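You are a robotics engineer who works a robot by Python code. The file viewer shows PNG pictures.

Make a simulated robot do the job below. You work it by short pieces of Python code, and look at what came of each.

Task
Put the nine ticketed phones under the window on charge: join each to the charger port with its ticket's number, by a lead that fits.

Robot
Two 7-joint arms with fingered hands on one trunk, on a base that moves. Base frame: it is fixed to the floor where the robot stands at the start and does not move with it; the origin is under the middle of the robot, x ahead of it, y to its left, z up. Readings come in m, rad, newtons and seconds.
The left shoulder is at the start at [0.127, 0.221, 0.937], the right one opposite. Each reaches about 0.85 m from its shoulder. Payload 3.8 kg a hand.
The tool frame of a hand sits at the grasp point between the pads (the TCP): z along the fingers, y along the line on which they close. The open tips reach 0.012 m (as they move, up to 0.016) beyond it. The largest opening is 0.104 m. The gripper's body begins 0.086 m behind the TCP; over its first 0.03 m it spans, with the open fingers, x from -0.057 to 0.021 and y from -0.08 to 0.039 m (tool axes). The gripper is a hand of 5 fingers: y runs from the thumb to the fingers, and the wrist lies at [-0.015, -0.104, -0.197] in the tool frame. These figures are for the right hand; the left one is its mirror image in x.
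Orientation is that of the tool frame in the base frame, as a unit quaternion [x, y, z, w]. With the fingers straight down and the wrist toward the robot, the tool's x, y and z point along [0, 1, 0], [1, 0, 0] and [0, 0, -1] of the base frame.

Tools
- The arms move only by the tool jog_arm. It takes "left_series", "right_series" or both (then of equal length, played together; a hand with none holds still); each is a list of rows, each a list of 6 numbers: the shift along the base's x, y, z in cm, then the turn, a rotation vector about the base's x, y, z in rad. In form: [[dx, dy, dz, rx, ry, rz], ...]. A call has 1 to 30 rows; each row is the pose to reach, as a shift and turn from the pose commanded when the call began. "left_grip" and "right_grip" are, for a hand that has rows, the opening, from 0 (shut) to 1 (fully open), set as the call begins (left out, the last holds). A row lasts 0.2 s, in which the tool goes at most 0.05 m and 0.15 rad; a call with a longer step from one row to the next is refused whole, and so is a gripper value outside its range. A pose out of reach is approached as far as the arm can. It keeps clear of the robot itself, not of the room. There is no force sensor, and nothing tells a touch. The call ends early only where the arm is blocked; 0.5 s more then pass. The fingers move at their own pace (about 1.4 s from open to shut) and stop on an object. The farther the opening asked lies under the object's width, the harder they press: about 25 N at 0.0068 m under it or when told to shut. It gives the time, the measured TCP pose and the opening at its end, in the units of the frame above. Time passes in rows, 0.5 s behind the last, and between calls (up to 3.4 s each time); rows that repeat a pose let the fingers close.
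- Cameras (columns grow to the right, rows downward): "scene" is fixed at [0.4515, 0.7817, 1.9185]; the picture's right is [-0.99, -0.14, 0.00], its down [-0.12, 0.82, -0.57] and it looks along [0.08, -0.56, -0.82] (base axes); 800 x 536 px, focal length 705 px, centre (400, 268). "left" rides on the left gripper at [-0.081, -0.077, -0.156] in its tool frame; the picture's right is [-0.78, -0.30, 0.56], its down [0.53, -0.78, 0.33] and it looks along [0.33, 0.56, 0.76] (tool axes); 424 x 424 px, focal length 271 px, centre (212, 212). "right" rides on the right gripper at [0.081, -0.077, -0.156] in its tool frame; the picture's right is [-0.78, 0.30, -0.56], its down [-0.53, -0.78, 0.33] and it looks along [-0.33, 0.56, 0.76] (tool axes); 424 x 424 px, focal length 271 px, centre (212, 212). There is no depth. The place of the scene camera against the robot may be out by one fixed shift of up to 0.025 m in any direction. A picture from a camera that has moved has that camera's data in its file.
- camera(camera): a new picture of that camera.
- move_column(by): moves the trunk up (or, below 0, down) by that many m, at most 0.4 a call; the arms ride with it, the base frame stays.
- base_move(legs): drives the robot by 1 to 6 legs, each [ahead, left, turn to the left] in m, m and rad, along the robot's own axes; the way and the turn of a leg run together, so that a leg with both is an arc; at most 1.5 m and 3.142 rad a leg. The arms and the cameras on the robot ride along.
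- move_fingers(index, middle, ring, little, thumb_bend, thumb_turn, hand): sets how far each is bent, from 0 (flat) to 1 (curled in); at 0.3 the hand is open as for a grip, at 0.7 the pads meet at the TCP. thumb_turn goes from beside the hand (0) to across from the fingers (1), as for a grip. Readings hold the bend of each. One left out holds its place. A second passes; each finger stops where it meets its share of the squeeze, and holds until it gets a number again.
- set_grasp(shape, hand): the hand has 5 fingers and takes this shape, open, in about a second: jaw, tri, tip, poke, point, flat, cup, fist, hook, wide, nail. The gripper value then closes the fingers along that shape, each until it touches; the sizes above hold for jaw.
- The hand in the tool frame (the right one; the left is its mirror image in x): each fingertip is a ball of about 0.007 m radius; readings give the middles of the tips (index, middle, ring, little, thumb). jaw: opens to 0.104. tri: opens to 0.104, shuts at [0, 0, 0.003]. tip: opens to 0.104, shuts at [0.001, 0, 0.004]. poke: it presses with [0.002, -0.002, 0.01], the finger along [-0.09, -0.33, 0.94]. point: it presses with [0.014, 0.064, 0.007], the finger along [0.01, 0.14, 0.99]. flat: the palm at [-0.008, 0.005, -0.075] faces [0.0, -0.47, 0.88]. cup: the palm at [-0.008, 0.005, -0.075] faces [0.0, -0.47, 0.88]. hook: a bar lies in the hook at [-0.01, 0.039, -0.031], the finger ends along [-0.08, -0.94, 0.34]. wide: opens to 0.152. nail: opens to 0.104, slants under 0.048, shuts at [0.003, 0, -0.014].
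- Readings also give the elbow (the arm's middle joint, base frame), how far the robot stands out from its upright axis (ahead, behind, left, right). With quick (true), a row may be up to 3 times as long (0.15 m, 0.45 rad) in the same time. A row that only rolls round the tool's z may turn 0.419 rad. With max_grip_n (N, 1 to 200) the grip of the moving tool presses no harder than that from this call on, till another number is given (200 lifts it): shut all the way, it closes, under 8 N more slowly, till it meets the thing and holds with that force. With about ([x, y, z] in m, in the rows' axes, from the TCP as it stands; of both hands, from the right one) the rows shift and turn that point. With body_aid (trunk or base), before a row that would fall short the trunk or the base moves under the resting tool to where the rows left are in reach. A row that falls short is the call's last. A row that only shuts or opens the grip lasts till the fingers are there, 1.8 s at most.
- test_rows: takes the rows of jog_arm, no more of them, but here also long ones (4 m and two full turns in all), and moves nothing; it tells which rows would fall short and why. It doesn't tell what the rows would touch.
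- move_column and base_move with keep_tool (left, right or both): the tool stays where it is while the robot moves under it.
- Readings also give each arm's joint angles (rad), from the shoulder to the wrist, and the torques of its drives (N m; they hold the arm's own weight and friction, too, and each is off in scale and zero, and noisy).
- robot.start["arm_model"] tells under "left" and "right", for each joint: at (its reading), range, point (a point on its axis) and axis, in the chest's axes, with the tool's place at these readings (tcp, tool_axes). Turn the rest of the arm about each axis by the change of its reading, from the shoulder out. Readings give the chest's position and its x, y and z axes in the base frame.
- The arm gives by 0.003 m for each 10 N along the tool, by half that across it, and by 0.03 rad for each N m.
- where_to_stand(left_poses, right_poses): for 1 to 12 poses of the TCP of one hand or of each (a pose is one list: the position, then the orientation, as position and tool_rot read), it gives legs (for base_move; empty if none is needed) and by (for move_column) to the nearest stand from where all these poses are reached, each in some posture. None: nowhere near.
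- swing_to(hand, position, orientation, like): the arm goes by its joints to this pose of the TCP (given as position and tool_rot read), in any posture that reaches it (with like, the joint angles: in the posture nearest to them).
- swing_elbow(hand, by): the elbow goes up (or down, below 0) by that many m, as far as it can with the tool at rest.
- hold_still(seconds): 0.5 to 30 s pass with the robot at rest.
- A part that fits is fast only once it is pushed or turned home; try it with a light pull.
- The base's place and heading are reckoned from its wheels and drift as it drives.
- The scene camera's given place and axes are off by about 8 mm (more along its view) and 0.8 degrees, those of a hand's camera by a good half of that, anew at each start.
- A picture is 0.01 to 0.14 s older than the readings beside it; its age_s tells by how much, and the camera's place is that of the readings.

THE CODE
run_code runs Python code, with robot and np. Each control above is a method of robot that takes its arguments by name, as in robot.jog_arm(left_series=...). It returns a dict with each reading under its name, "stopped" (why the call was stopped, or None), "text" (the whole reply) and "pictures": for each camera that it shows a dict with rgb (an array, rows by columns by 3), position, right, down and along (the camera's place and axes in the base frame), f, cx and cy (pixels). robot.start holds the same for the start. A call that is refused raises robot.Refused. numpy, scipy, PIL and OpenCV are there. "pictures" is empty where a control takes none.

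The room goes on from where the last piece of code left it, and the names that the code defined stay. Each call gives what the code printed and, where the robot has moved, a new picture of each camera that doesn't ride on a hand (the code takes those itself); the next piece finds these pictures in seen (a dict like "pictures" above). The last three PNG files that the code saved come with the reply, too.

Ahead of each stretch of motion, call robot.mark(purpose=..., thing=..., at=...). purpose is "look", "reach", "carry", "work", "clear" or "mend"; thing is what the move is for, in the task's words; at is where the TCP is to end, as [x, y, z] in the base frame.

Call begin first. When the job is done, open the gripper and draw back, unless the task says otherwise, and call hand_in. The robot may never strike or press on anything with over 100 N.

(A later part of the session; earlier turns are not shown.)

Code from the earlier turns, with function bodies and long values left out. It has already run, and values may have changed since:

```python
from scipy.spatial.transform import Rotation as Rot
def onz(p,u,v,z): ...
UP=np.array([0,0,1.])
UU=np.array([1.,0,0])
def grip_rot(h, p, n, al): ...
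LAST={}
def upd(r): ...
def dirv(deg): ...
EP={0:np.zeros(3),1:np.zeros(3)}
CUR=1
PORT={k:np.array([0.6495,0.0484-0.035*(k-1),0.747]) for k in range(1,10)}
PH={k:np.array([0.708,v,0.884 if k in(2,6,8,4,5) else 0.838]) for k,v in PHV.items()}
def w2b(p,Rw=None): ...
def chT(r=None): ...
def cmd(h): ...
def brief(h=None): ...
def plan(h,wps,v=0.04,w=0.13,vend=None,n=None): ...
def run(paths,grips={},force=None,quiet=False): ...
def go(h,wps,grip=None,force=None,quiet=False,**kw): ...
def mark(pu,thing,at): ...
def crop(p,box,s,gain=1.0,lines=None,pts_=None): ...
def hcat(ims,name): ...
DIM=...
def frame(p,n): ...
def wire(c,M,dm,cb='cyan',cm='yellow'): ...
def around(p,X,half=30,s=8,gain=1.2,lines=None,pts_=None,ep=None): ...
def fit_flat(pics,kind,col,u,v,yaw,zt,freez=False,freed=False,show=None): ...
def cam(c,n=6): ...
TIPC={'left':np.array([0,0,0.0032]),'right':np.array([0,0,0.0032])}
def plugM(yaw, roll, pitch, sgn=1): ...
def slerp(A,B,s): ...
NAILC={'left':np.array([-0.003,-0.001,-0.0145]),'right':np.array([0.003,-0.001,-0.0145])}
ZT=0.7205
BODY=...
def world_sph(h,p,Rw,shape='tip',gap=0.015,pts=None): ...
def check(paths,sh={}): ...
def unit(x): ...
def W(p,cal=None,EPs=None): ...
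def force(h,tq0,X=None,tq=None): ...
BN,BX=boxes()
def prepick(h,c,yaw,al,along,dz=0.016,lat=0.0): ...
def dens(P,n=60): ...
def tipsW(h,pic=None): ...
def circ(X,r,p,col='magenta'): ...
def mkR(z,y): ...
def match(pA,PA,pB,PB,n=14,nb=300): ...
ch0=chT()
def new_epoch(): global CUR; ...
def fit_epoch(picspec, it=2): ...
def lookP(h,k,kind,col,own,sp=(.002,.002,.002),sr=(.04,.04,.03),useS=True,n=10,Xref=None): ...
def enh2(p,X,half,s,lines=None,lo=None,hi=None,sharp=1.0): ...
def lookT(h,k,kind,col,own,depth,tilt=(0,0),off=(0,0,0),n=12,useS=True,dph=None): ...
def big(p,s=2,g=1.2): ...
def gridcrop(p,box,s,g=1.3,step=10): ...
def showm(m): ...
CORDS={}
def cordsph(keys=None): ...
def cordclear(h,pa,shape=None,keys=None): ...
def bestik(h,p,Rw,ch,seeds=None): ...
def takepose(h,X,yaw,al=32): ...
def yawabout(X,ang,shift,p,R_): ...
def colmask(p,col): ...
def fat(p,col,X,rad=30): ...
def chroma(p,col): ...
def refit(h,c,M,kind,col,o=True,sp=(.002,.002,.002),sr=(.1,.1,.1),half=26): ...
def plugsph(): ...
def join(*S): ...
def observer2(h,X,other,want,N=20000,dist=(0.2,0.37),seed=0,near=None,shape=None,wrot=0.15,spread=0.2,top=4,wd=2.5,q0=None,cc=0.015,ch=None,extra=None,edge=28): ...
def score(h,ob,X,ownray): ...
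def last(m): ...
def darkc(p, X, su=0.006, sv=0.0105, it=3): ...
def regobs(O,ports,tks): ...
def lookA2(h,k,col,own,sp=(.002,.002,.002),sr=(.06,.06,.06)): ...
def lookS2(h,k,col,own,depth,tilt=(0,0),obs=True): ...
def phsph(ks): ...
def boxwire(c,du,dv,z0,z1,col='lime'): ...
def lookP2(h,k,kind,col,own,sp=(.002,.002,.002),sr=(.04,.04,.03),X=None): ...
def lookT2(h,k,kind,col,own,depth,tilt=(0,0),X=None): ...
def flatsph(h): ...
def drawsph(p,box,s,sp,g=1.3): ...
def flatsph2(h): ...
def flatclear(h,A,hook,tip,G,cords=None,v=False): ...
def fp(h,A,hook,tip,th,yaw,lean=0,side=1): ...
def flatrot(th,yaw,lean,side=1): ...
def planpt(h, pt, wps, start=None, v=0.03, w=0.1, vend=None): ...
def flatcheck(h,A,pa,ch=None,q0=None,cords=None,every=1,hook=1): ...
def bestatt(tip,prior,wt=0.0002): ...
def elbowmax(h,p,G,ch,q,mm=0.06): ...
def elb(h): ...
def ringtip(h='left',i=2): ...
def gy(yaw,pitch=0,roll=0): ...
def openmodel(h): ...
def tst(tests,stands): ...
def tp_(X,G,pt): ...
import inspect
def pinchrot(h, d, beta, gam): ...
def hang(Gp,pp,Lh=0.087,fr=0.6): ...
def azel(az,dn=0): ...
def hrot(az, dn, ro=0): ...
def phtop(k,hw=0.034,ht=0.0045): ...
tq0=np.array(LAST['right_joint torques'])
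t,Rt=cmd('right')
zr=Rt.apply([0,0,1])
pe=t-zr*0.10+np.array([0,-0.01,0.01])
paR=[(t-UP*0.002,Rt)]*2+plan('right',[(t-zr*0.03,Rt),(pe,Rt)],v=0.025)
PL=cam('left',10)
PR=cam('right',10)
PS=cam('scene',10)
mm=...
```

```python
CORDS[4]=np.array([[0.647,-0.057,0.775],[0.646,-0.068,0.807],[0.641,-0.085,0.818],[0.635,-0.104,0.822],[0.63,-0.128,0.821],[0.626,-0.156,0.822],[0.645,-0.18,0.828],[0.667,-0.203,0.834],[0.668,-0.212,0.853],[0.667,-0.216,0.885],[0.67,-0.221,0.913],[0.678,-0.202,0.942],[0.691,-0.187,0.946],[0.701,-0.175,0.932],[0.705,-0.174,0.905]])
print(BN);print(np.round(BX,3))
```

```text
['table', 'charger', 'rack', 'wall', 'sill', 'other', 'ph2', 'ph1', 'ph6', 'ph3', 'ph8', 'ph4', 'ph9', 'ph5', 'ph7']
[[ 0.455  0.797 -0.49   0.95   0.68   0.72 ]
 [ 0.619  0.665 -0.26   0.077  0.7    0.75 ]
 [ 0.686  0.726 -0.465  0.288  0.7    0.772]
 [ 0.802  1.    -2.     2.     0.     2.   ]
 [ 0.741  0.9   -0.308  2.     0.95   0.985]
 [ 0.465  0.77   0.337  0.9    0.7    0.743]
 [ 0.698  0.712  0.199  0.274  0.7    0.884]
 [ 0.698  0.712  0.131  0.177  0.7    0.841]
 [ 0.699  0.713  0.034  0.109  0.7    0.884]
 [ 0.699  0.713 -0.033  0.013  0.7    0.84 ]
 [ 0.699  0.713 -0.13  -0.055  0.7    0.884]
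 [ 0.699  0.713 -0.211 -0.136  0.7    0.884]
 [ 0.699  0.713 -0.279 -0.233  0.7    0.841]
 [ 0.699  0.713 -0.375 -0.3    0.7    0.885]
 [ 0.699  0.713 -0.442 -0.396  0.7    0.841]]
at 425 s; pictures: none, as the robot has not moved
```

```python
print(NAILC,EP[CUR],ch0[0],chT()[0])
import linecache
src={}
for k,v in list(linecache.cache.items()):
    if k.startswith('code'):
        try: src[int(k[4:])]=''.join(v[2])
        except Exception: pass
print(len(src))
for k in sorted(src):
    for l in src[k].splitlines():
        if 'prepick(' in l or 'descend(' in l or 'plugM(' in l: print(k,l[:260])
```

```text
{'left': array([-0.003 , -0.001 , -0.0145]), 'right': array([ 0.003 , -0.001 , -0.0145])} [-0.0021  0.0022  0.0027] [0.0911 0.0019 0.9548] [-0.0098  0.1187  0.9518]
360
34 def plugM(yaw,roll,pitch,sgn=1):
34     M=plugM(yaw,roll,pitch);c=np.array([0.55,0.08,0.86])
35 MH=plugM(0,20,20);cH=np.array([0.55,0.08,0.86])
75 def descend(h,pic,c,yaw,al,along,lat=0.0,zc=None,press=0.001,v=0.006):
75 t,G,tq=descend('left',L37,[0.5727,0.214,0],6,18,-0.002)
93 def prepick(h,c,yaw,al,along,dz=0.016,lat=0.0):
93 t,G=prepick('left',[0.6237,0.2747],5,3,0.009);p0,R0=cmd('left')
94 t,G,tq=descend('left',Lp,cA,5.5,3,0.009,press=0.0015)
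96 cH=np.array([0.53,0.09,0.875]);MH=plugM(0,20,20)
132 tp_,Gp=prepick('left',cg,3,18,-0.002)
139 cg=np.array([0.618,0.262,ZT+0.003]);tp_,Gp=prepick('left',cg,0,18,-0.001,dz=0.014)
141 t,G,tq0=descend('left',Lp,cC,yC,18,-0.0005,lat=0.0005);
202 ('Rport3','right',*takepose('right',PORT[3]+UP*0.025,0)),('RpickB','right',*prepick('right',(0.555,0.04),180,18,0,0)),('Rph3','right',*takepose('right',PH[3]+UP*0.025,0,18)),
359         if 'prepick(' in l or 'descend(' in l or 'plugM(' in l: print(k,l[:260])
at 425 s; pictures: none, as the robot has not moved
```

```python
print(np.round(np.array(BODY)*1e3))
G=grip_rot('right',-UP,-UU,32)
for gap in(0.0125,0.022):
  for back in(0.006,0.003):
    pin=PORT[5]+UP*(0.01125+back);p=pin-G.apply(TIPC['right']);C,r=world_sph('right',p,G,'tip',gap)
    for k in(4,6):
        bx=np.array([[PORT[k][0]-.00375,PORT[k][0]+.00375,PORT[k][1]-.0075,PORT[k][1]+.0075,0.75,0.7725],[PORT[k][0]-.0025,PORT[k][0]+.0025,PORT[k][1]-.0025,PORT[k][1]+.0025,0.75,0.80]])
        d=np.linalg.norm(np.maximum(np.maximum(bx[None,:,0::2]-C[:,None],C[:,None]-bx[None,:,1::2]),0),axis=2).min(1)-r
        print(gap,back,k,[(int(i),round(d[i]*1e3,1)) for i in np.argsort(d)[:4]])
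print(np.round(np.array(LAST['right_fingertips'])*1e3,1))
print('door floor line',[onz(W(PS),x,y,0.0) for x,y in[(375,137),(500,128),(600,131)]],'shelf leg',onz(W(PS),632,222,0.0))
print({k:LAST[k] for k in LAST if 'stand' in k or 'out' in k or 'base' in k})
```

```text
[[   8.   22.  -72.   11.]
 [ -11.   20.  -22.    9.]
 [ -28.   17.  -25.    9.]
 [ -43.   10.  -34.    9.]
 [ -11.   -5.  -27.    8.]
 [ -27.   -7.  -32.    8.]
 [ -40.   -8.  -40.    8.]
 [ -11.   25.  -48.   10.]
 [ -28.   22.  -50.   10.]
 [ -45.   15.  -55.   10.]
 [   0.   14.  -78.   21.]
 [   0.   -8.  -96.   21.]
 [   0.  -30. -115.   21.]
 [ -36.   14.  -78.   21.]
 [ -36.   -8.  -96.   21.]
 [ -36.  -30. -115.   21.]
 [   0.  -40.  -55.   16.]
 [   5.  -35.  -80.   18.]
 [ -15.  -55. -135.   36.]
 [ -15.  -80. -165.   40.]
 [ -15. -104. -197.   52.]
 [  84.  -80. -165.   23.]
 [  45.  -70. -155.   13.]]
0.0125 0.006 4 [(3, np.float64(6.7)), (4, np.float64(11.8)), (9, np.float64(27.6)), (21, np.float64(30.9))]
0.0125 0.006 6 [(1, np.float64(1.9)), (0, np.float64(7.2)), (6, np.float64(15.7)), (2, np.float64(17.2))]
0.0125 0.003 4 [(3, np.float64(6.7)), (4, np.float64(10.7)), (9, np.float64(27.6)), (21, np.float64(30.9))]
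0.0125 0.003 6 [(1, np.float64(0.9)), (0, np.float64(7.2)), (6, np.float64(15.7)), (2, np.float64(17.2))]
0.022 0.006 4 [(3, np.float64(2.0)), (4, np.float64(10.9)), (9, np.float64(27.6)), (21, np.float64(30.9))]
0.022 0.006 6 [(1, np.float64(1.3)), (0, np.float64(2.5)), (6, np.float64(15.7)), (2, np.float64(17.2))]
0.022 0.003 4 [(3, np.float64(2.0)), (4, np.float64(9.8)), (9, np.float64(27.6)), (21, np.float64(30.9))]
0.022 0.003 6 [(1, np.float64(0.3)), (0, np.float64(2.5)), (6, np.float64(15.7)), (2, np.float64(17.2))]
[[  0.   17.3   4.5]
 [ -8.9  -3.9 -46.3]
 [-24.8  -7.8 -55.3]
 [-35.5  -8.4 -61.8]
 [  0.  -16.7   2.6]]
door floor line [array([ 0.5468, -1.3137,  0.    ]), array([ 0.0609, -1.3139,  0.    ]), array([-0.3198, -1.2588,  0.    ])] shelf leg [-0.3143 -0.8062  0.    ]
{"right joints allow a turn about the tool's z of": [4.538, -0.698], 'stands out': [0.736, 0.374, 0.349, 0.488]}
at 425 s; pictures: none, as the robot has not moved
```

```python
ims=[];FLAT={}
for nm,kind,u,v,yaw,pics in[('MA','A',0.544,-0.036,-17,[PS]),('MC','C',0.567,-0.026,-17,[PS]),('TA','A',0.588,-0.427,180,[PL]),('TC','C',0.565,-0.422,180,[PL])]:
    try:
        c_,y_,im=fit_flat(pics,kind,'blue',u,v,yaw,ZT);FLAT[nm]=(c_,y_);ims+=im
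    except Exception as e: print(nm,e)
hcat(ims,'a.png')
MH=plugM(0,20,20);cH=np.array([0.54,-0.12,0.87])
GLh=grip_rot('left',MH[:,0],MH[:,2],3);GRh=grip_rot('right',MH[:,0],-MH[:,2],32)
tests=[('Lpick','left',*prepick('left',(0.544,-0.036),-17,3,0.009,0)),('Lpull','left',*prepick('left',(0.51,0.25),-10,3,0.009,0.02)),('Rpin','right',np.array([0.577,-0.425,0.738]),gy(0)),
('Lhigh','left',np.array([0.53,-0.05,1.16]),hrot(-60,10)),('Rtake','right',*takepose('right',(0.54,-0.08,0.82),60)),('Rph5','right',*takepose('right',PH[5]+UP*0.02,0)),('Lho','left',cH,GLh),('Rho','right',cH,GRh),('Rp5','right',*takepose('right',PORT[5]+UP*0.02,0)),
('Lph6','left',PH[6]+UP*0.02,grip_rot('left',-UP,-UU,32)),('Lp6','left',PORT[6]+UP*0.02,grip_rot('left',-UP,-UU,32))]
tst(tests,[(-0.10,-0.05),(-0.10,-0.09),(-0.10,-0.12),(-0.13,-0.10),(-0.07,-0.10)])
```

```text
A blue c [ 0.5496 -0.0366  0.7243] yaw -25.8 zt 0.7205 dims [0.0225 0.015  0.0075] n [14] med 0.13
C blue c [ 0.5675 -0.0278  0.7235] yaw -11.6 zt 0.7205 dims [0.02   0.0115 0.006 ] n [20] med 0.05
A blue c [ 0.5889 -0.4311  0.7243] yaw 182.9 zt 0.7205 dims [0.0225 0.015  0.0075] n [28] med 0.19
C blue c [ 0.5641 -0.4263  0.7235] yaw 180.8 zt 0.7205 dims [0.02   0.0115 0.006 ] n [20] med 0.08
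-0.1 -0.05: Lpick 0.58 | Lpull 0.51 | Rpin 0.33 | Lhigh 0.60 | Rtake 0.16 | Rph5 0.41 | Lho 0.79 | Rho 0.69 | Rp5 0.37 | Lph6 0.44 | Lp6 0.00 | 
-0.1 -0.09: Lpick 0.59 | Lpull 0.55 | Rpin 0.46 | Lhigh 0.57 | Rtake 0.15 | Rph5 0.45 | Lho 0.75 | Rho 0.68 | Rp5 0.31 | Lph6 0.46 | Lp6 0.17 | 
-0.1 -0.12: Lpick 0.60 | Lpull 0.59 | Rpin 0.55 | Lhigh 0.56 | Rtake 0.15 | Rph5 0.49 | Lho 0.73 | Rho 0.68 | Rp5 0.21 | Lph6 0.47 | Lp6 0.28 | 
-0.13 -0.1: Lpick 0.63 | Lpull 0.68 | Rpin 0.43 | Lhigh 0.67 | Rtake 0.17 | Rph5 0.48 | Lho 0.88 | Rho 0.82 | Rp5 0.22 | Lph6 0.52 | Lp6 0.14 | 
-0.07 -0.1: Lpick 0.55 | Lpull 0.44 | Rpin 0.53 | Lhigh 0.47 | Rtake 0.13 | Rph5 0.46 | Lho 0.61 | Rho 0.55 | Rp5 0.30 | Lph6 0.39 | Lp6 0.25 |
at 425 s; pictures: a.png
```

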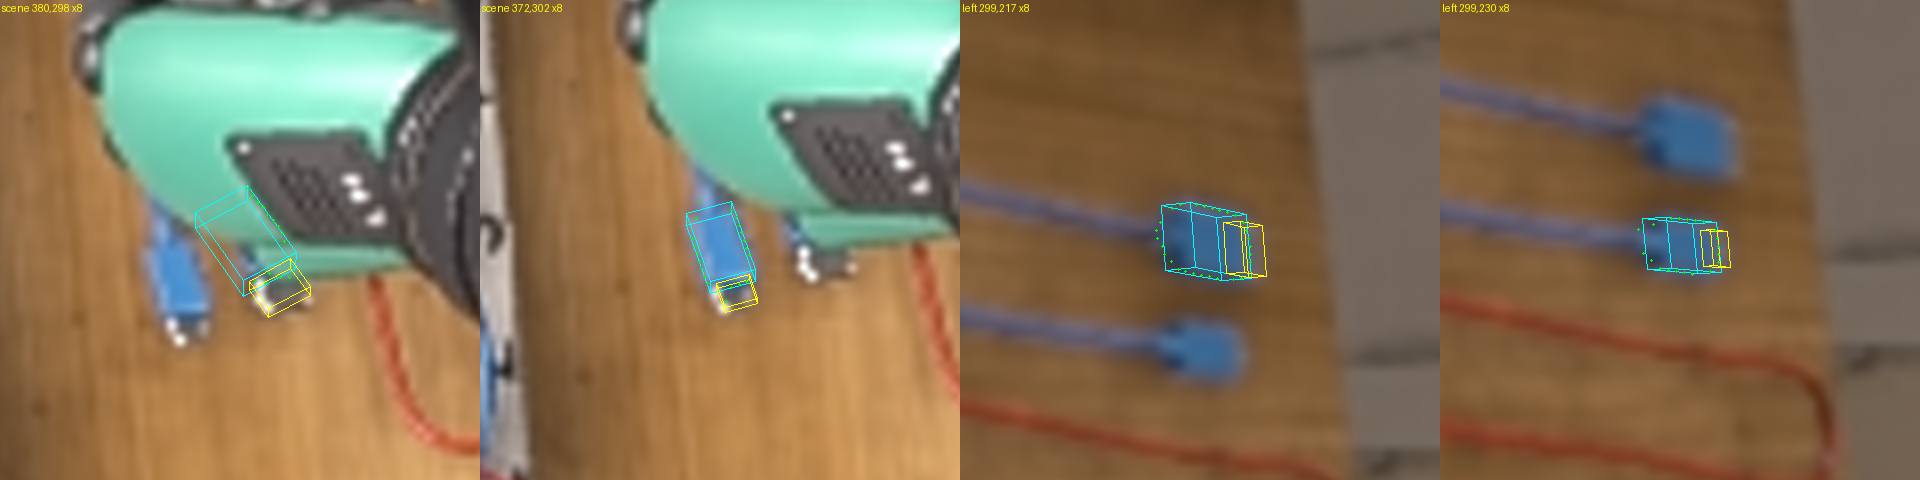

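```python
ks=[k for k in sorted(src) if 'base_move(' in src[k]];print(ks);print(src[ks[-1]]);print(chT()[1]);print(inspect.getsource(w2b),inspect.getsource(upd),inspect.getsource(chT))
```

```text
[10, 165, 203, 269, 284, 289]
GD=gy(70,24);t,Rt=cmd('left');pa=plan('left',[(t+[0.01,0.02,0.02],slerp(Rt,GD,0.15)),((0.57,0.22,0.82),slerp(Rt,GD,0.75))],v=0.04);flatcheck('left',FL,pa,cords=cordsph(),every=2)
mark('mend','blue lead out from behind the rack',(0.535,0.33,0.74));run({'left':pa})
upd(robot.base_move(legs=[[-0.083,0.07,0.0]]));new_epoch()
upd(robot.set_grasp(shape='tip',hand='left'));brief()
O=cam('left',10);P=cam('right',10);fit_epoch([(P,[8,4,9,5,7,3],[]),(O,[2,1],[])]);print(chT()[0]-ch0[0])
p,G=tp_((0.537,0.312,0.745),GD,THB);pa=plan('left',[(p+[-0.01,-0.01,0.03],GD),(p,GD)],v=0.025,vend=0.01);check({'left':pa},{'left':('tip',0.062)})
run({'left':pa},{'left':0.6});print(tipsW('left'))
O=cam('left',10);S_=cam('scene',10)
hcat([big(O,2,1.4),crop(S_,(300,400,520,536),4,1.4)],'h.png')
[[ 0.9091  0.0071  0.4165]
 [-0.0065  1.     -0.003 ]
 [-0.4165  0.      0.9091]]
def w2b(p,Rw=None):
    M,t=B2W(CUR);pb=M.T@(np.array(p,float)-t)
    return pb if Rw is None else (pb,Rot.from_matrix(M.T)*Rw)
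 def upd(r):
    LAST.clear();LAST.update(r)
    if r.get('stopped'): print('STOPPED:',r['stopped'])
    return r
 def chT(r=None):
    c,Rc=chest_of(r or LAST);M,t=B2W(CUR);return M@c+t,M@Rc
at 425 s; pictures: none, as the robot has not moved
```

```python
mark('reach','charger plug of the blue lead for phone 5',(0.544,-0.03,0.75))
r=upd(robot.base_move(legs=[[0.0,-0.218,0.0]],keep_tool='left'));new_epoch();brief()
PL=cam('left',10);PR=cam('right',10)
fit_epoch([(PL,[8,4,3],[5,6,7,8,9]),(PR,[5,7],[])]);print(chT()[0]-ch0[0])
hcat([big(PL,2,1.4),big(PR,2,1.4)],'a.png')
```

```text
left at [ 0.5438 -0.0716  0.8449] off mm [0. 0. 0.] mrad [0. 0. 0.] gap 0.0234 idx [-0.0003  0.0177  0.0045] thb [ 0.0005 -0.0183  0.0027] q [ 1.93  0.92 -1.44  1.74 -1.33  0.7  -1.7 ] tq [14.15 -0.17  9.65 -0.57 -0.03 -0.97 -0.02]
right at [ 0.6163 -0.3914  0.9636] off mm [0. 0. 0.] mrad [0. 0. 0.] gap 0.0186 idx [0.     0.0173 0.0045] thb [ 0.     -0.0167  0.0026] q [ 2.26  0.85 -1.56  1.78 -2.56  1.77 -0.46] tq [13.06 -2.4   7.77  0.14 -0.85 -0.06 -0.04]
EP [-0.0027 -0.0002  0.0029] [('left', ('tk', 8), [0.2, 0.5]), ('left', ('tk', 4), [-0.7, 0.0]), ('left', ('tk', 3), [-0.2, -0.4]), ('left', ('port', 5), [0.3, 0.0]), ('left', ('port', 6), [0.1, -0.0]), ('left', ('port', 7), [0.1, 0.0]), ('left', ('port', 8), [-0.0, -0.0]), ('left', ('port', 9), [-0.1, -0.0])]
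[-0.1019 -0.1031 -0.0037]
at 430 s; pictures: scene, a.png
```

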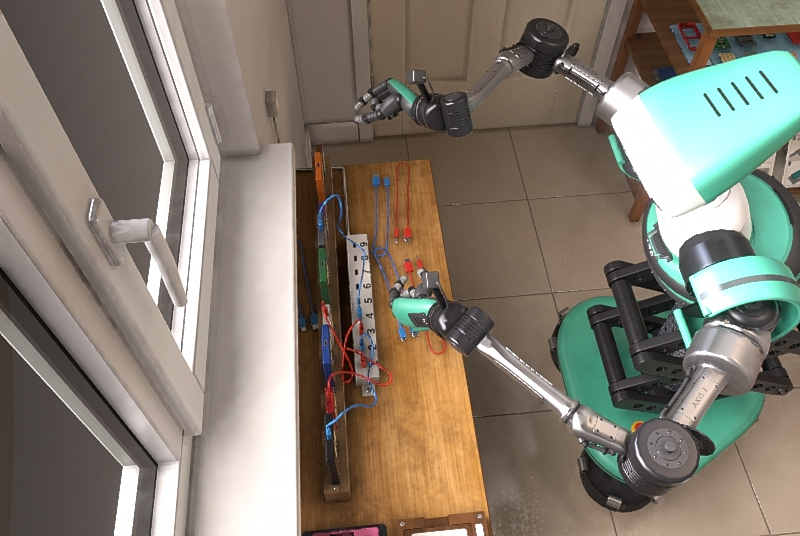

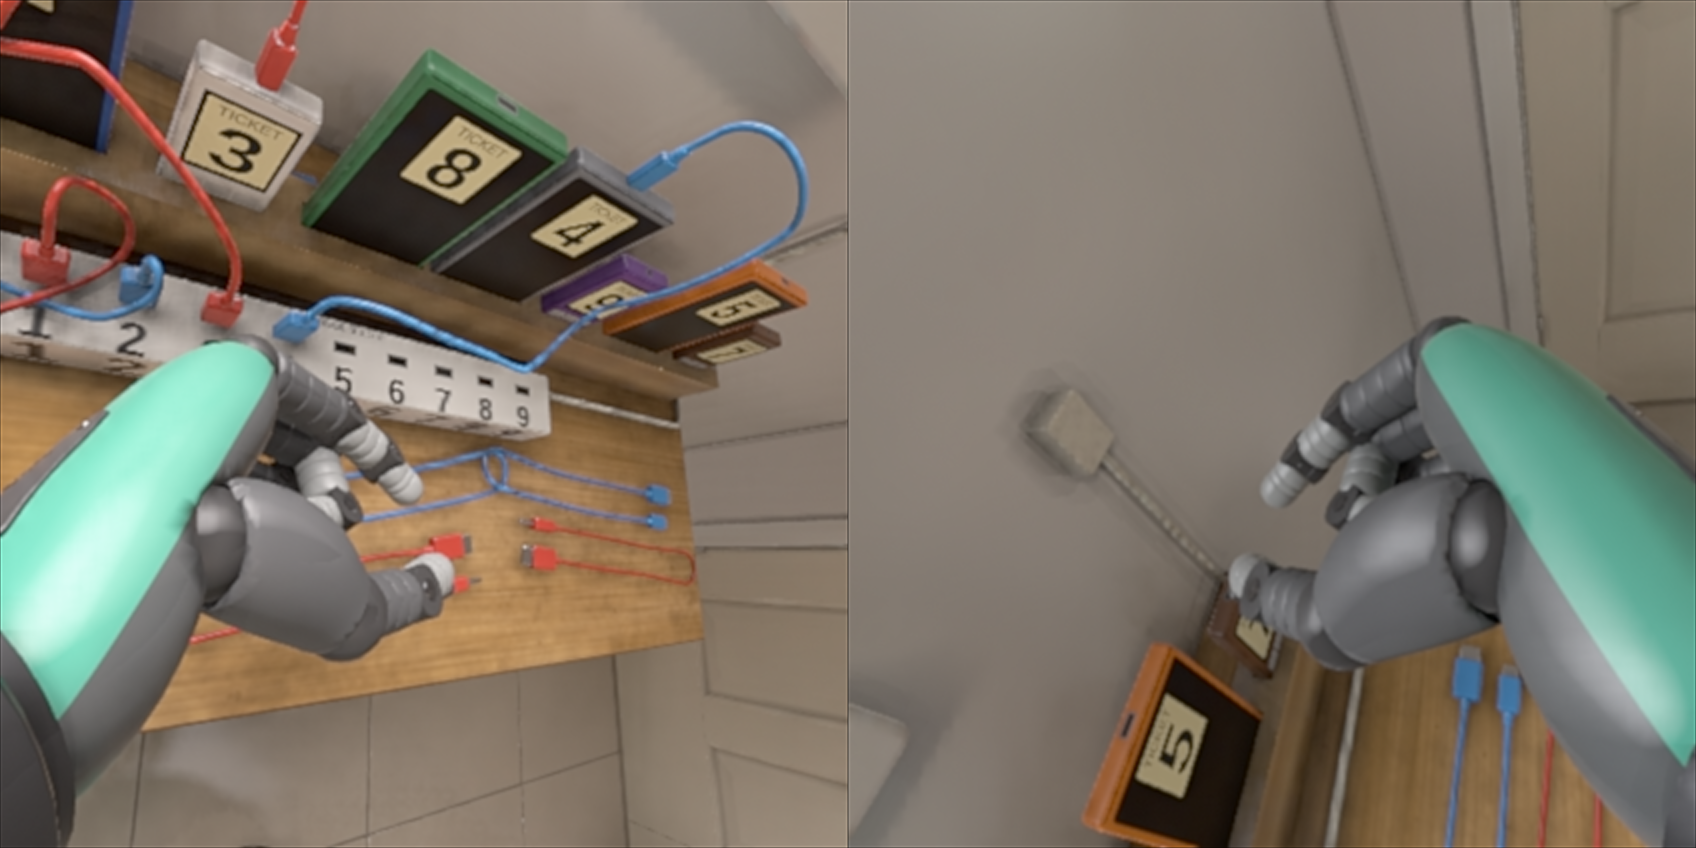

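```python
GP=grip_rot('left',dirv(-15),UP,3);lat=GP.apply([0,1,0]);GF=Rot.from_rotvec(dirv(-15)*np.radians(3))*GP;print(GF.apply([0,1,0]))
cC=FLAT['MC'][0];IL=np.array([0,0.030,0.0045])
Xf=np.array([cC[0],cC[1],ZT+0.010])-lat*0.005
pF=Xf+UP*0.022-GF.apply(IL);p0,R0=cmd('left')
paL=plan('left',[(np.array([0.535,-0.045,0.81]),slerp(R0,GF,0.7)),(pF,GF)],vend=0.012)
tA,tC=FLAT['TA'][0],FLAT['TC'][0]
GRp=mkR([0.0,0.25,-1],unit(tA-tC)+UP*0.13);pRp=(tA+tC)/2+UP*(0.0034+0.007+0.018)-GRp.apply(TIPC['right']);t,Rt=cmd('right')
paR=plan('right',[(np.array([0.58,-0.42,0.83]),slerp(Rt,GRp,0.7)),(pRp,GRp)],vend=0.012)
check({'left':paL,'right':paR},{'left':('tip',0.046),'right':('tip',0.011)});cordclear('left',paL,('tip',0.046))
```

```text
[ 0.9646  0.2585 -0.0523]
left n 14 err 0.0000 margin 0.54 |j6| 0.75 body ((0.0505, 6, 'table'), 10) fingers ((0.0255, 0, 'table'), 10) q [ 2.22  0.51 -1.75  1.71 -1.99  1.46 -1.65]
right n 14 err 0.0000 margin 0.29 |j6| 0.98 body ((0.0428, 7, 'table'), 13) fingers ((0.0236, 0, 'table'), 13) q [ 1.96  1.18 -1.49  1.61 -1.76  0.99 -2.45]
between (0.1865, 10)
cords left (0.0507, 9, 2, [0.63, 0.011, 0.789])
at 430 s; pictures: none, as the robot has not moved
```

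```python
mark('reach','blue lead for phone 5',pF)
run({'left':paL,'right':paR},{'left':0.45,'right':0.11})
PL=cam('left',8);PR=cam('right',8);PS=cam('scene',6);ims=[]
for nm,kind,u,v,yaw,pics in[('MA','A',0.544,-0.036,-15,[PL]),('MC','C',0.5675,-0.028,-15,[PL])]:
    c_,y_,im=fit_flat(pics,kind,'blue',u,v,yaw,ZT);FLAT[nm]=(c_,y_)
ex=sum([wire(FLAT[n][0],frame(dirv(FLAT[n][1]),UP),DIM[n[1]]) for n in FLAT],[])
iL,tL=tipsW('left',PL);iR,tR=tipsW('right',PR);print(iL,tL,iR,tR)
hcat([crop(PL,(120,140,320,340),4,1.4,ex+[(iL,iL-UP*0.022,'red')]),crop(PR,(120,160,320,360),4,1.4,ex+[(iR,iR-UP*0.025,'red'),(tR,tR-UP*0.025,'red')])],'a.png')
```

```text
left at [ 0.534  -0.0382  0.7575] off mm [-0.  -1.2 -1.1] mrad [-4. -1. -1.] gap 0.0461 idx [0.0005 0.0301 0.0042] thb [-0.0003 -0.0312  0.0031] q [ 2.27  0.49 -1.83  1.7  -1.95  1.41 -1.63] tq [15.07  0.29  8.65 -2.38 -0.84  0.04 -0.02]
right at [ 0.5773 -0.4315  0.7552] off mm [ 0.8 -2.  -0.2] mrad [1. 1. 4.] gap 0.0111 idx [0.0016 0.0126 0.0037] thb [ 0.     -0.0142  0.0031] q [ 2.07  1.18 -1.63  1.59 -1.71  0.95 -2.46] tq [11.67 -2.3   8.92  0.61  0.02 -0.5  -0.01]
A blue c [ 0.5433 -0.0362  0.7243] yaw -7.1 zt 0.7205 dims [0.0225 0.015  0.0075] n [71] med 0.21
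C blue c [ 0.5666 -0.0261  0.7235] yaw -5.6 zt 0.7205 dims [0.02   0.0115 0.006 ] n [51] med 0.16
[ 0.5631 -0.0298  0.7515] [ 0.5043 -0.0464  0.7558] [ 0.5907 -0.4304  0.7508] [ 0.5639 -0.4283  0.752 ]
at 434 s; pictures: scene, a.png
```

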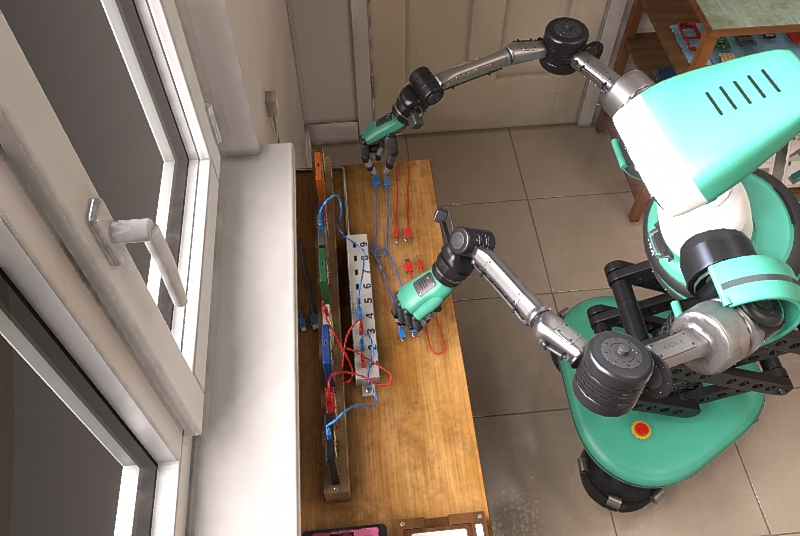

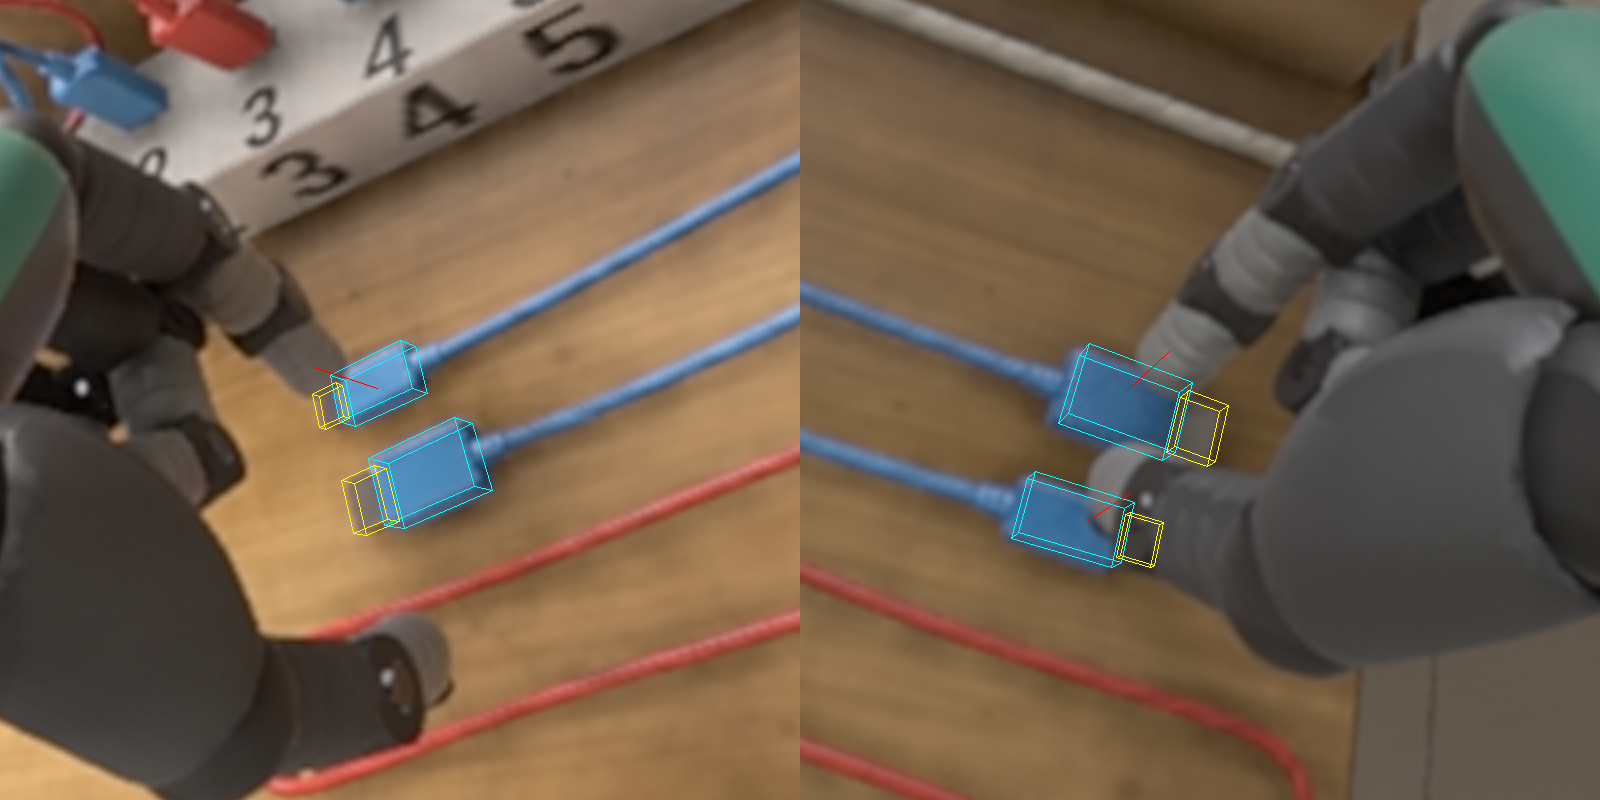

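```python
for nm,kind in[('TA','A'),('TC','C')]:
    c_,y_,im=fit_flat([PR],kind,'blue',FLAT[nm][0][0],FLAT[nm][0][1],FLAT[nm][1],ZT);FLAT[nm]=(c_,y_)
tqL=np.array(LAST['left_joint torques']);tqR=np.array(LAST['right_joint torques'])
t,G=cmd('left');X1=np.array([0.5622,-0.0272,0.7305]);t1=t+X1-iL;t1[2]=t[2]+X1[2]-iL[2]
paL=plan('left',[(t1+UP*0.006,G),(t1,G)],v=0.008)+[(t1+np.array([0.0083*(i+1),0.0007*(i+1),0]),G) for i in range(3)]
tr,Gr=cmd('right');mid_=(FLAT['TA'][0]+FLAT['TC'][0])/2;d_=mid_-(iR+tR)/2;d_[2]=(ZT+0.00675+0.007-0.003)-(iR[2]+tR[2])/2
Gr2=Rot.from_euler('y',-5,degrees=True)*Gr
paR=plan('right',[(tr+d_+UP*0.006,Gr2),(tr+d_,Gr2)],v=0.006,n=len(paL))
mark('work','phone plug aside, to free the charger plug of the lead for phone 5',paL[-1][0])
run({'left':paL,'right':paR})
print(force('left',tqL)[0],force('right',tqR)[0],tipsW('left'),tipsW('right'))
PL=cam('left',8);PR=cam('right',8)
hcat([crop(PL,(120,140,320,340),4,1.4),crop(PR,(120,160,320,360),4,1.4)],'a.png')
```

```text
A blue c [ 0.5877 -0.4296  0.7243] yaw 182.8 zt 0.7205 dims [0.0225 0.015  0.0075] n [53] med 0.37
C blue c [ 0.563  -0.4245  0.7235] yaw 184.0 zt 0.7205 dims [0.02   0.0115 0.006 ] n [53] med 0.12
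left at [ 0.5568 -0.0323  0.7376] off mm [-1.1  0.   0.1] mrad [ 0.  0. -3.] gap 0.0467 idx [0.0005 0.0308 0.0038] thb [-0.0003 -0.0312  0.0031] q [ 2.23  0.47 -1.85  1.62 -1.98  1.35 -1.67] tq [15.78 -0.3   8.76 -2.58 -0.91 -0.04  0.01]
right at [ 0.5735 -0.4291  0.7393] off mm [-1.1 -1.9  4.1] mrad [ 1. -1.  4.] gap 0.0117 idx [0.0016 0.0126 0.0037] thb [ 0.0006 -0.0137  0.0029] q [ 2.07  1.24 -1.7   1.69 -1.81  0.8  -2.37] tq [ 9.02 -2.46  6.42  0.56 -0.09 -0.19 -0.13]
[-0.4  0.4 -0.5] [-2.2 -0.3  5.8] (array([ 0.5862, -0.0238,  0.7322]), array([ 0.5266, -0.0404,  0.7361])) (array([ 0.5865, -0.4284,  0.7368]), array([ 0.5603, -0.4259,  0.7359]))
at 436 s; pictures: scene, a.png
```

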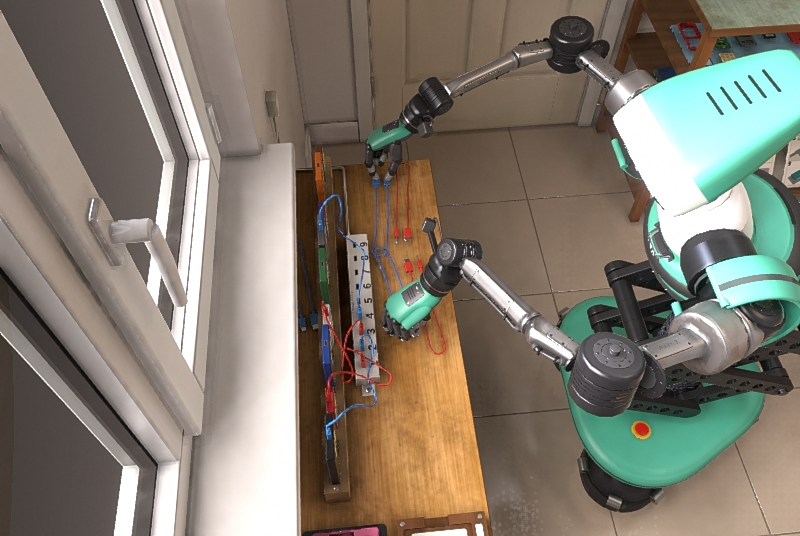

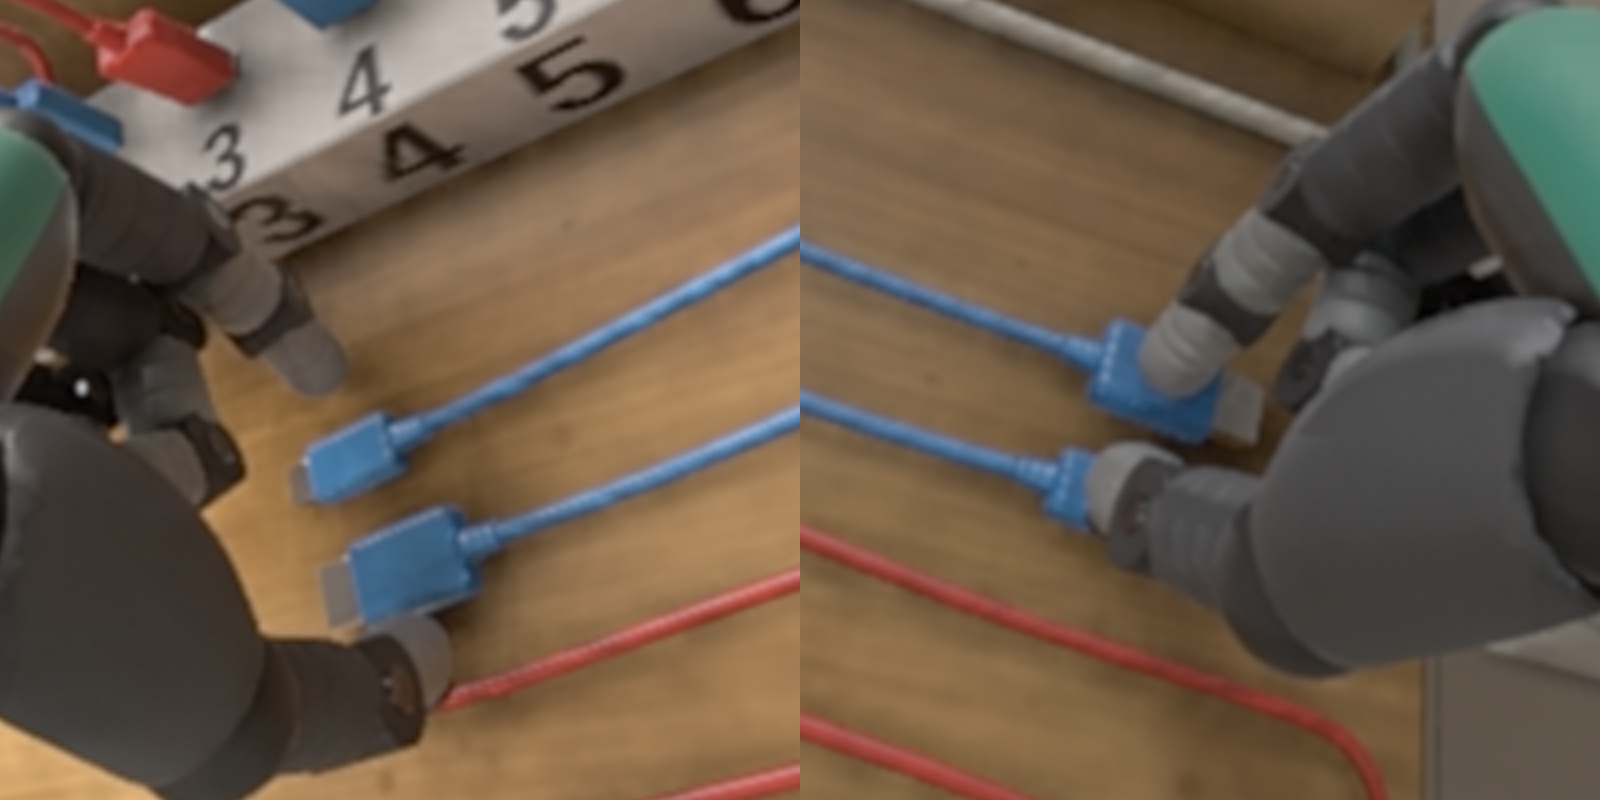

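```python
ims=[]
for nm,kind in[('MA','A'),('MC','C')]:
    c_,y_,im=fit_flat([PL],kind,'blue',FLAT[nm][0][0],FLAT[nm][0][1],FLAT[nm][1],ZT);FLAT[nm]=(c_,y_);ims+=im
    c_,y_,im=fit_flat([PL],kind,'blue',FLAT[nm][0][0],FLAT[nm][0][1],FLAT[nm][1],ZT,freez=True)
i_,t_=tipsW('left',PL)
hcat(ims+[around(PL,i_,40,6,1.4,circ(i_,.007,PL))],'a.png')
```

```text
A blue c [ 0.5443 -0.0361  0.7243] yaw -4.6 zt 0.7205 dims [0.0225 0.015  0.0075] n [78] med 0.31
A blue c [ 0.5438 -0.0375  0.7262] yaw -4.6 zt 0.7225 dims [0.0225 0.015  0.0075] n [80] med 0.27
C blue c [ 0.5673 -0.0258  0.7235] yaw -5.9 zt 0.7205 dims [0.02   0.0115 0.006 ] n [58] med 0.14
C blue c [ 0.5673 -0.0259  0.7236] yaw -6.0 zt 0.7206 dims [0.02   0.0115 0.006 ] n [58] med 0.14
at 436 s; pictures: a.png
```

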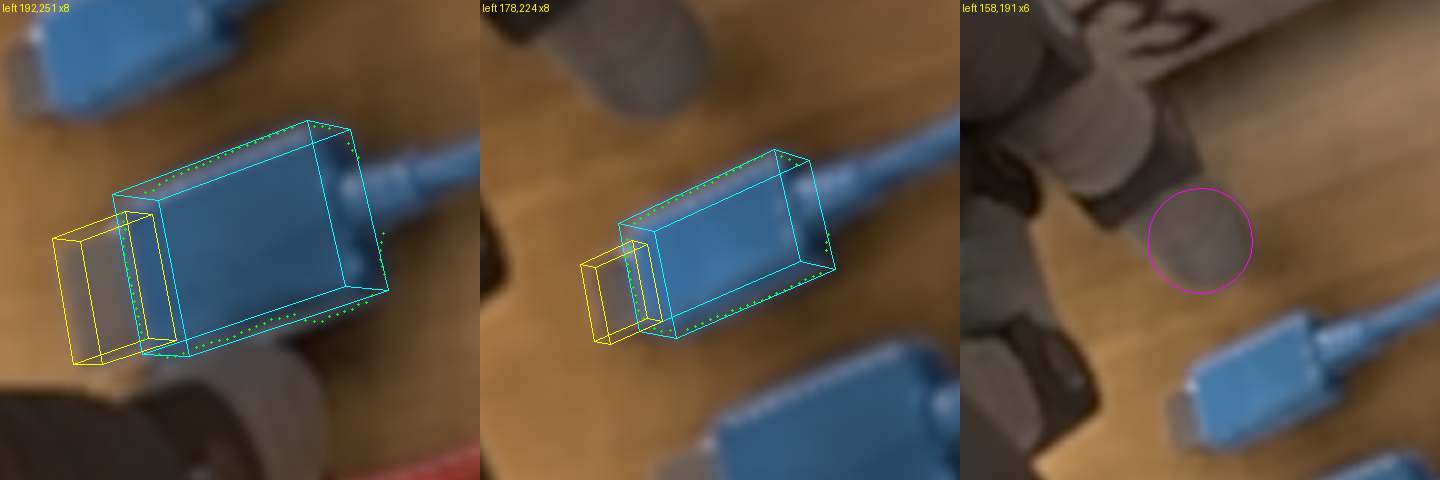

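```python
G=grip_rot('left',dirv(-7),UP,3);cA=np.array([0.5440,-0.0363,0]);t,G0_=cmd('left')
Xl=cA+dirv(-6.5)*-0.026;Xl[2]=0.7283
pl=Xl-G.apply([0,-0.0005,0.0037])
paL=plan('left',[(t+np.array([-0.002,-0.008,0.012]),slerp(G0_,G,0.3)),(pl+UP*0.016,G)],v=0.008,n=5)
check({'left':paL},{'left':('tip',0.046)})
mark('reach','charger plug of the lead for phone 5',pl)
run({'left':paL},{'left':0.06})
PL=cam('left',8);i_,t_=tipsW('left',PL);print(i_,t_)
dn=lambda X:np.array([X[0],X[1],0.7225])
hcat([crop(PL,(140,170,300,330),5,1.4,[(i_,dn(i_),'red'),(t_,dn(t_),'red'),(dn(i_),dn(t_),'red')])],'a.png')
```

```text
left n 6 err 0.0000 margin 0.64 |j6| 1.35 body ((0.0332, 6, 'table'), 0) fingers ((0.0082, 0, 'table'), 0) q [ 2.19  0.46 -1.78  1.68 -2.06  1.35 -1.72]
between (0.1658, 5)
left at [ 0.5464 -0.0634  0.7478] off mm [-1.1 -1.1 -0.2] mrad [-5. -2.  5.] gap 0.0069 idx [-0.0014  0.0097  0.0047] thb [ 0.0008 -0.0105  0.0035] q [ 2.24  0.45 -1.84  1.68 -2.03  1.32 -1.69] tq [15.19  0.1   8.53 -2.29 -0.88  0.09  0.02]
[ 0.5559 -0.0633  0.7431] [ 0.5356 -0.0637  0.7444]
at 437 s; pictures: scene, a.png
```

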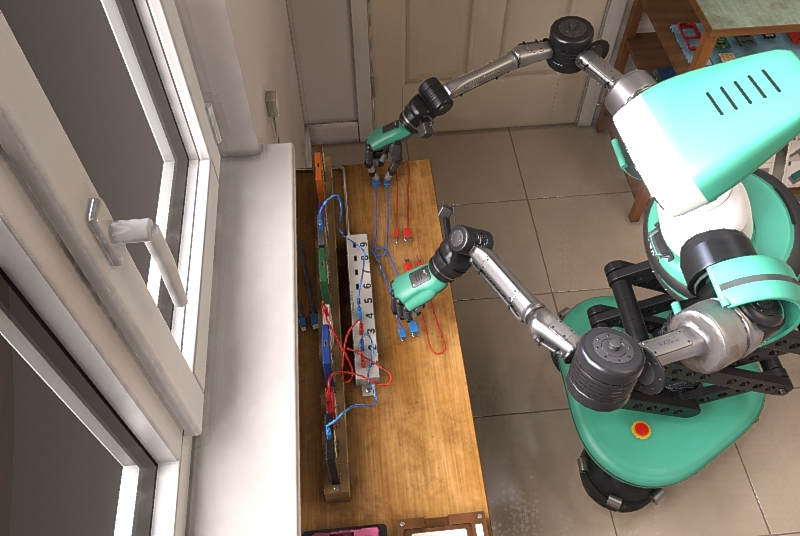

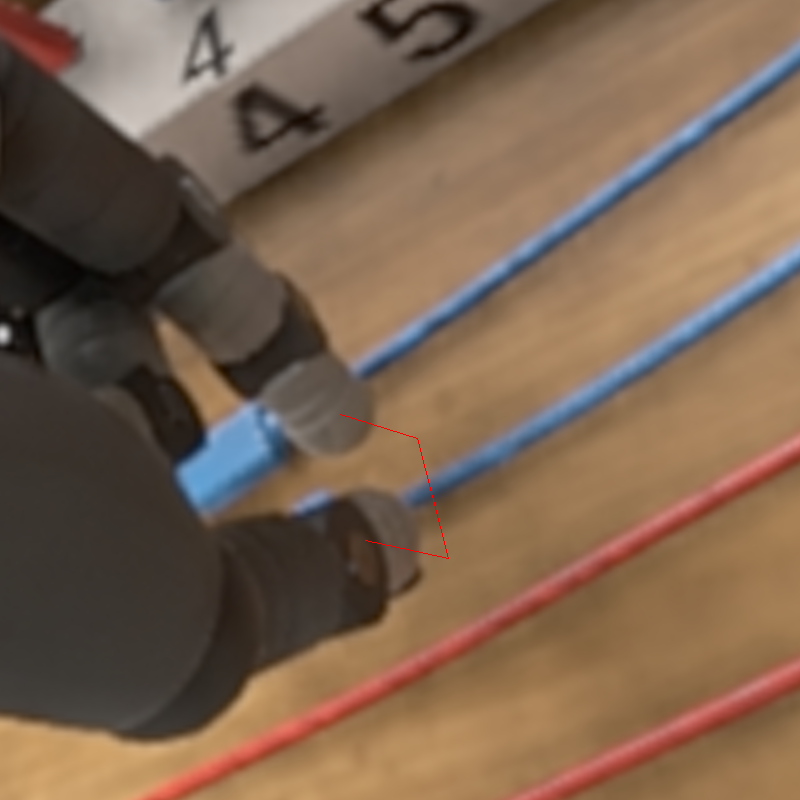

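```python
tqL=np.array(LAST['left_joint torques']);t,G=cmd('left')
t1=t+np.array([0.0,0,0.7280-(i_[2]+t_[2])/2])
dv=dirv(-7)
paL=plan('left',[(t1,G)],v=0.006)+plan('left',[(t1,G)],n=1)[:0]
paL+=[(t1+dv*s,G) for s in(0.006,0.016,0.030,0.048,0.068,0.09,0.112,0.134,0.155,0.172,0.182)]
check({'left':paL},{'left':('tip',0.007)});cordclear('left',paL,('tip',0.007))
mark('work','blue lead for phone 5, out of the other lead\'s loop',paL[-1][0])
run({'left':paL})
print(force('left',tqL)[0],tipsW('left'));brief('right')
PL=cam('left',6);PS=cam('scene',8)
hcat([crop(PL,(120,120,424,340),3,1.4),crop(PS,(340,160,470,420),4,1.3)],'a.png')
```

```text
left n 15 err 0.0000 margin 0.56 |j6| 1.25 body ((0.0253, 6, 'table'), 3) fingers ((0.0008, 0, 'table'), 3) q [ 2.09  1.03 -1.7   1.96 -2.16  1.25 -1.99]
between (0.1658, 0)
cords left (0.0308, 11, 2, [0.6, 0.08, 0.77])
left at [0.5242 0.1182 0.7321] off mm [-1.1 -0.2 -0.2] mrad [-4. -3.  2.] gap 0.0058 idx [-0.0028  0.0072  0.0032] thb [-0.0006 -0.0077  0.0023] q [ 2.32  1.01 -1.96  1.96 -2.09  1.16 -1.92] tq [11.77 -1.64  8.1  -1.22 -0.72  0.17  0.  ]
[0.  1.8 3.6] (array([0.5316, 0.1165, 0.7288]), array([0.5166, 0.1168, 0.7298]))
right at [ 0.5742 -0.4273  0.7409] off mm [-0.4 -0.1  5.7] mrad [-1. -3.  4.] gap 0.0094 idx [0.0016 0.0126 0.0037] thb [ 0.0003 -0.0143  0.0032] q [ 2.07  1.24 -1.7   1.69 -1.81  0.8  -2.37] tq [ 8.05 -2.06  5.14  1.26  0.02  0.19 -0.13]
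at 441 s; pictures: scene, a.png
```

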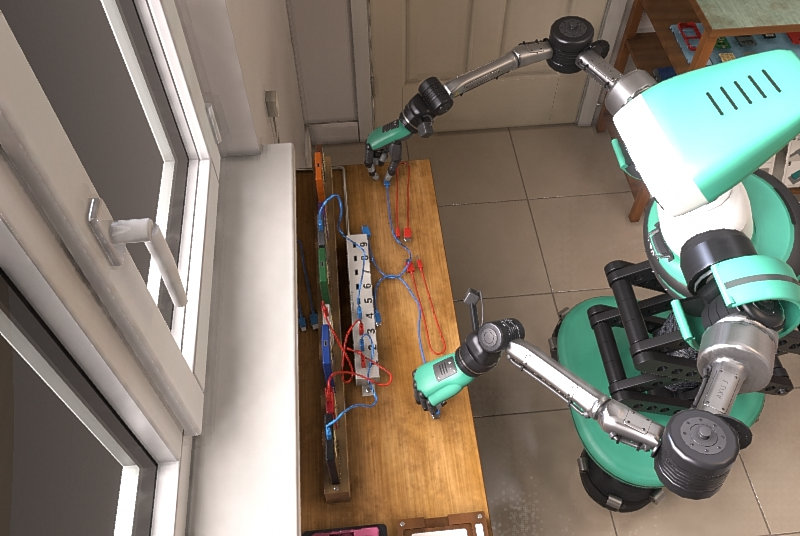

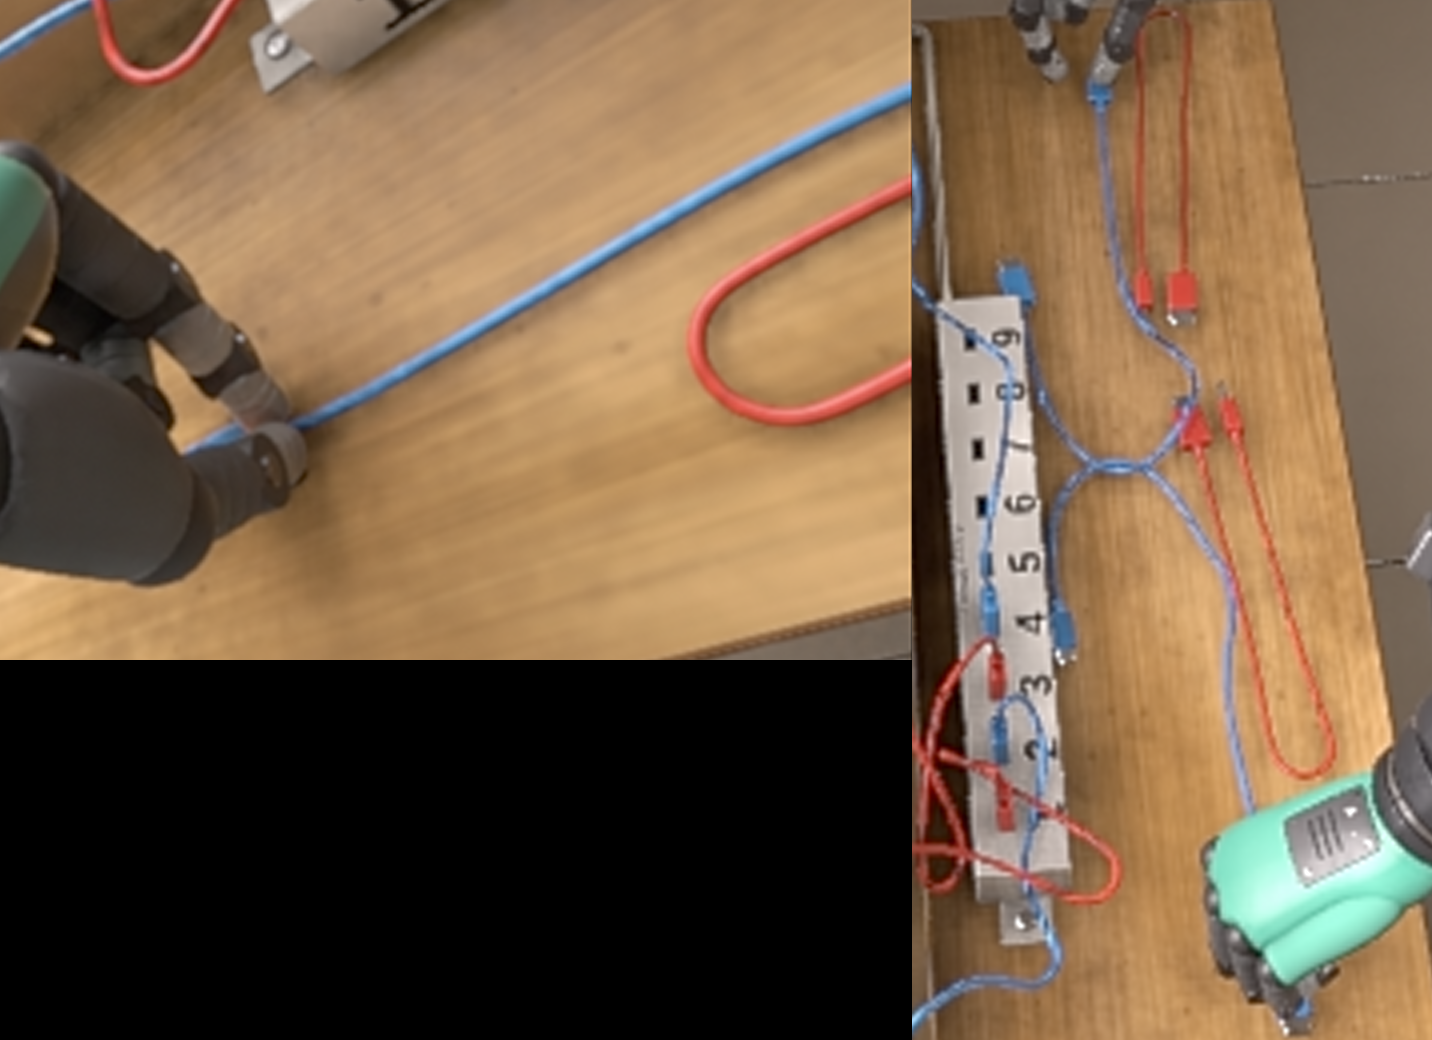

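```python
t,G=cmd('left');tq1=np.array(LAST['left_joint torques'])
paL=[(t+dirv(-2)*s+UP*0.0007,G) for s in(0.008,0.022,0.040,0.058,0.076,0.092,0.104,0.11)]
check({'left':paL},{'left':('tip',0.007)})
run({'left':paL})
print(force('left',tq1)[0],tipsW('left'));brief('right')
PL=cam('left',6);PS=cam('scene',10);PR=cam('right',6)
hcat([crop(PL,(120,120,424,340),2,1.4),crop(PS,(340,160,470,420),4,1.3),crop(PR,(0,100,300,400),2,1.4)],'a.png')
```

```text
left n 8 err 0.0000 margin 0.55 |j6| 1.13 body ((0.026, 6, 'table'), 0) fingers ((0.0015, 0, 'table'), 0) q [ 2.03  1.29 -1.63  1.92 -2.09  1.13 -2.27]
between (0.356, 0)
left at [0.5215 0.2272 0.7328] off mm [ 0.1 -1.2 -0.2] mrad [-3. -1.  5.] gap 0.0061 idx [-0.0012  0.0082  0.0037] thb [-0.0006 -0.0092  0.0017] q [ 2.31  1.27 -1.95  1.92 -2.04  1.06 -2.23] tq [10.7  -2.15  8.8  -1.13 -0.77 -0.3  -0.02]
[-2.3  1.2  1. ] (array([0.5298, 0.2272, 0.729 ]), array([0.5125, 0.2255, 0.7311]))
right at [ 0.5745 -0.4267  0.7395] off mm [-0.1  0.5  4.3] mrad [-1. -2.  2.] gap 0.0124 idx [0.0016 0.0126 0.0037] thb [-0.0005 -0.0134  0.0027] q [ 2.07  1.24 -1.7   1.69 -1.82  0.8  -2.37] tq [ 8.78 -1.95  5.98  0.83 -0.02 -0.01 -0.16]
at 443 s; pictures: scene, a.png
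```

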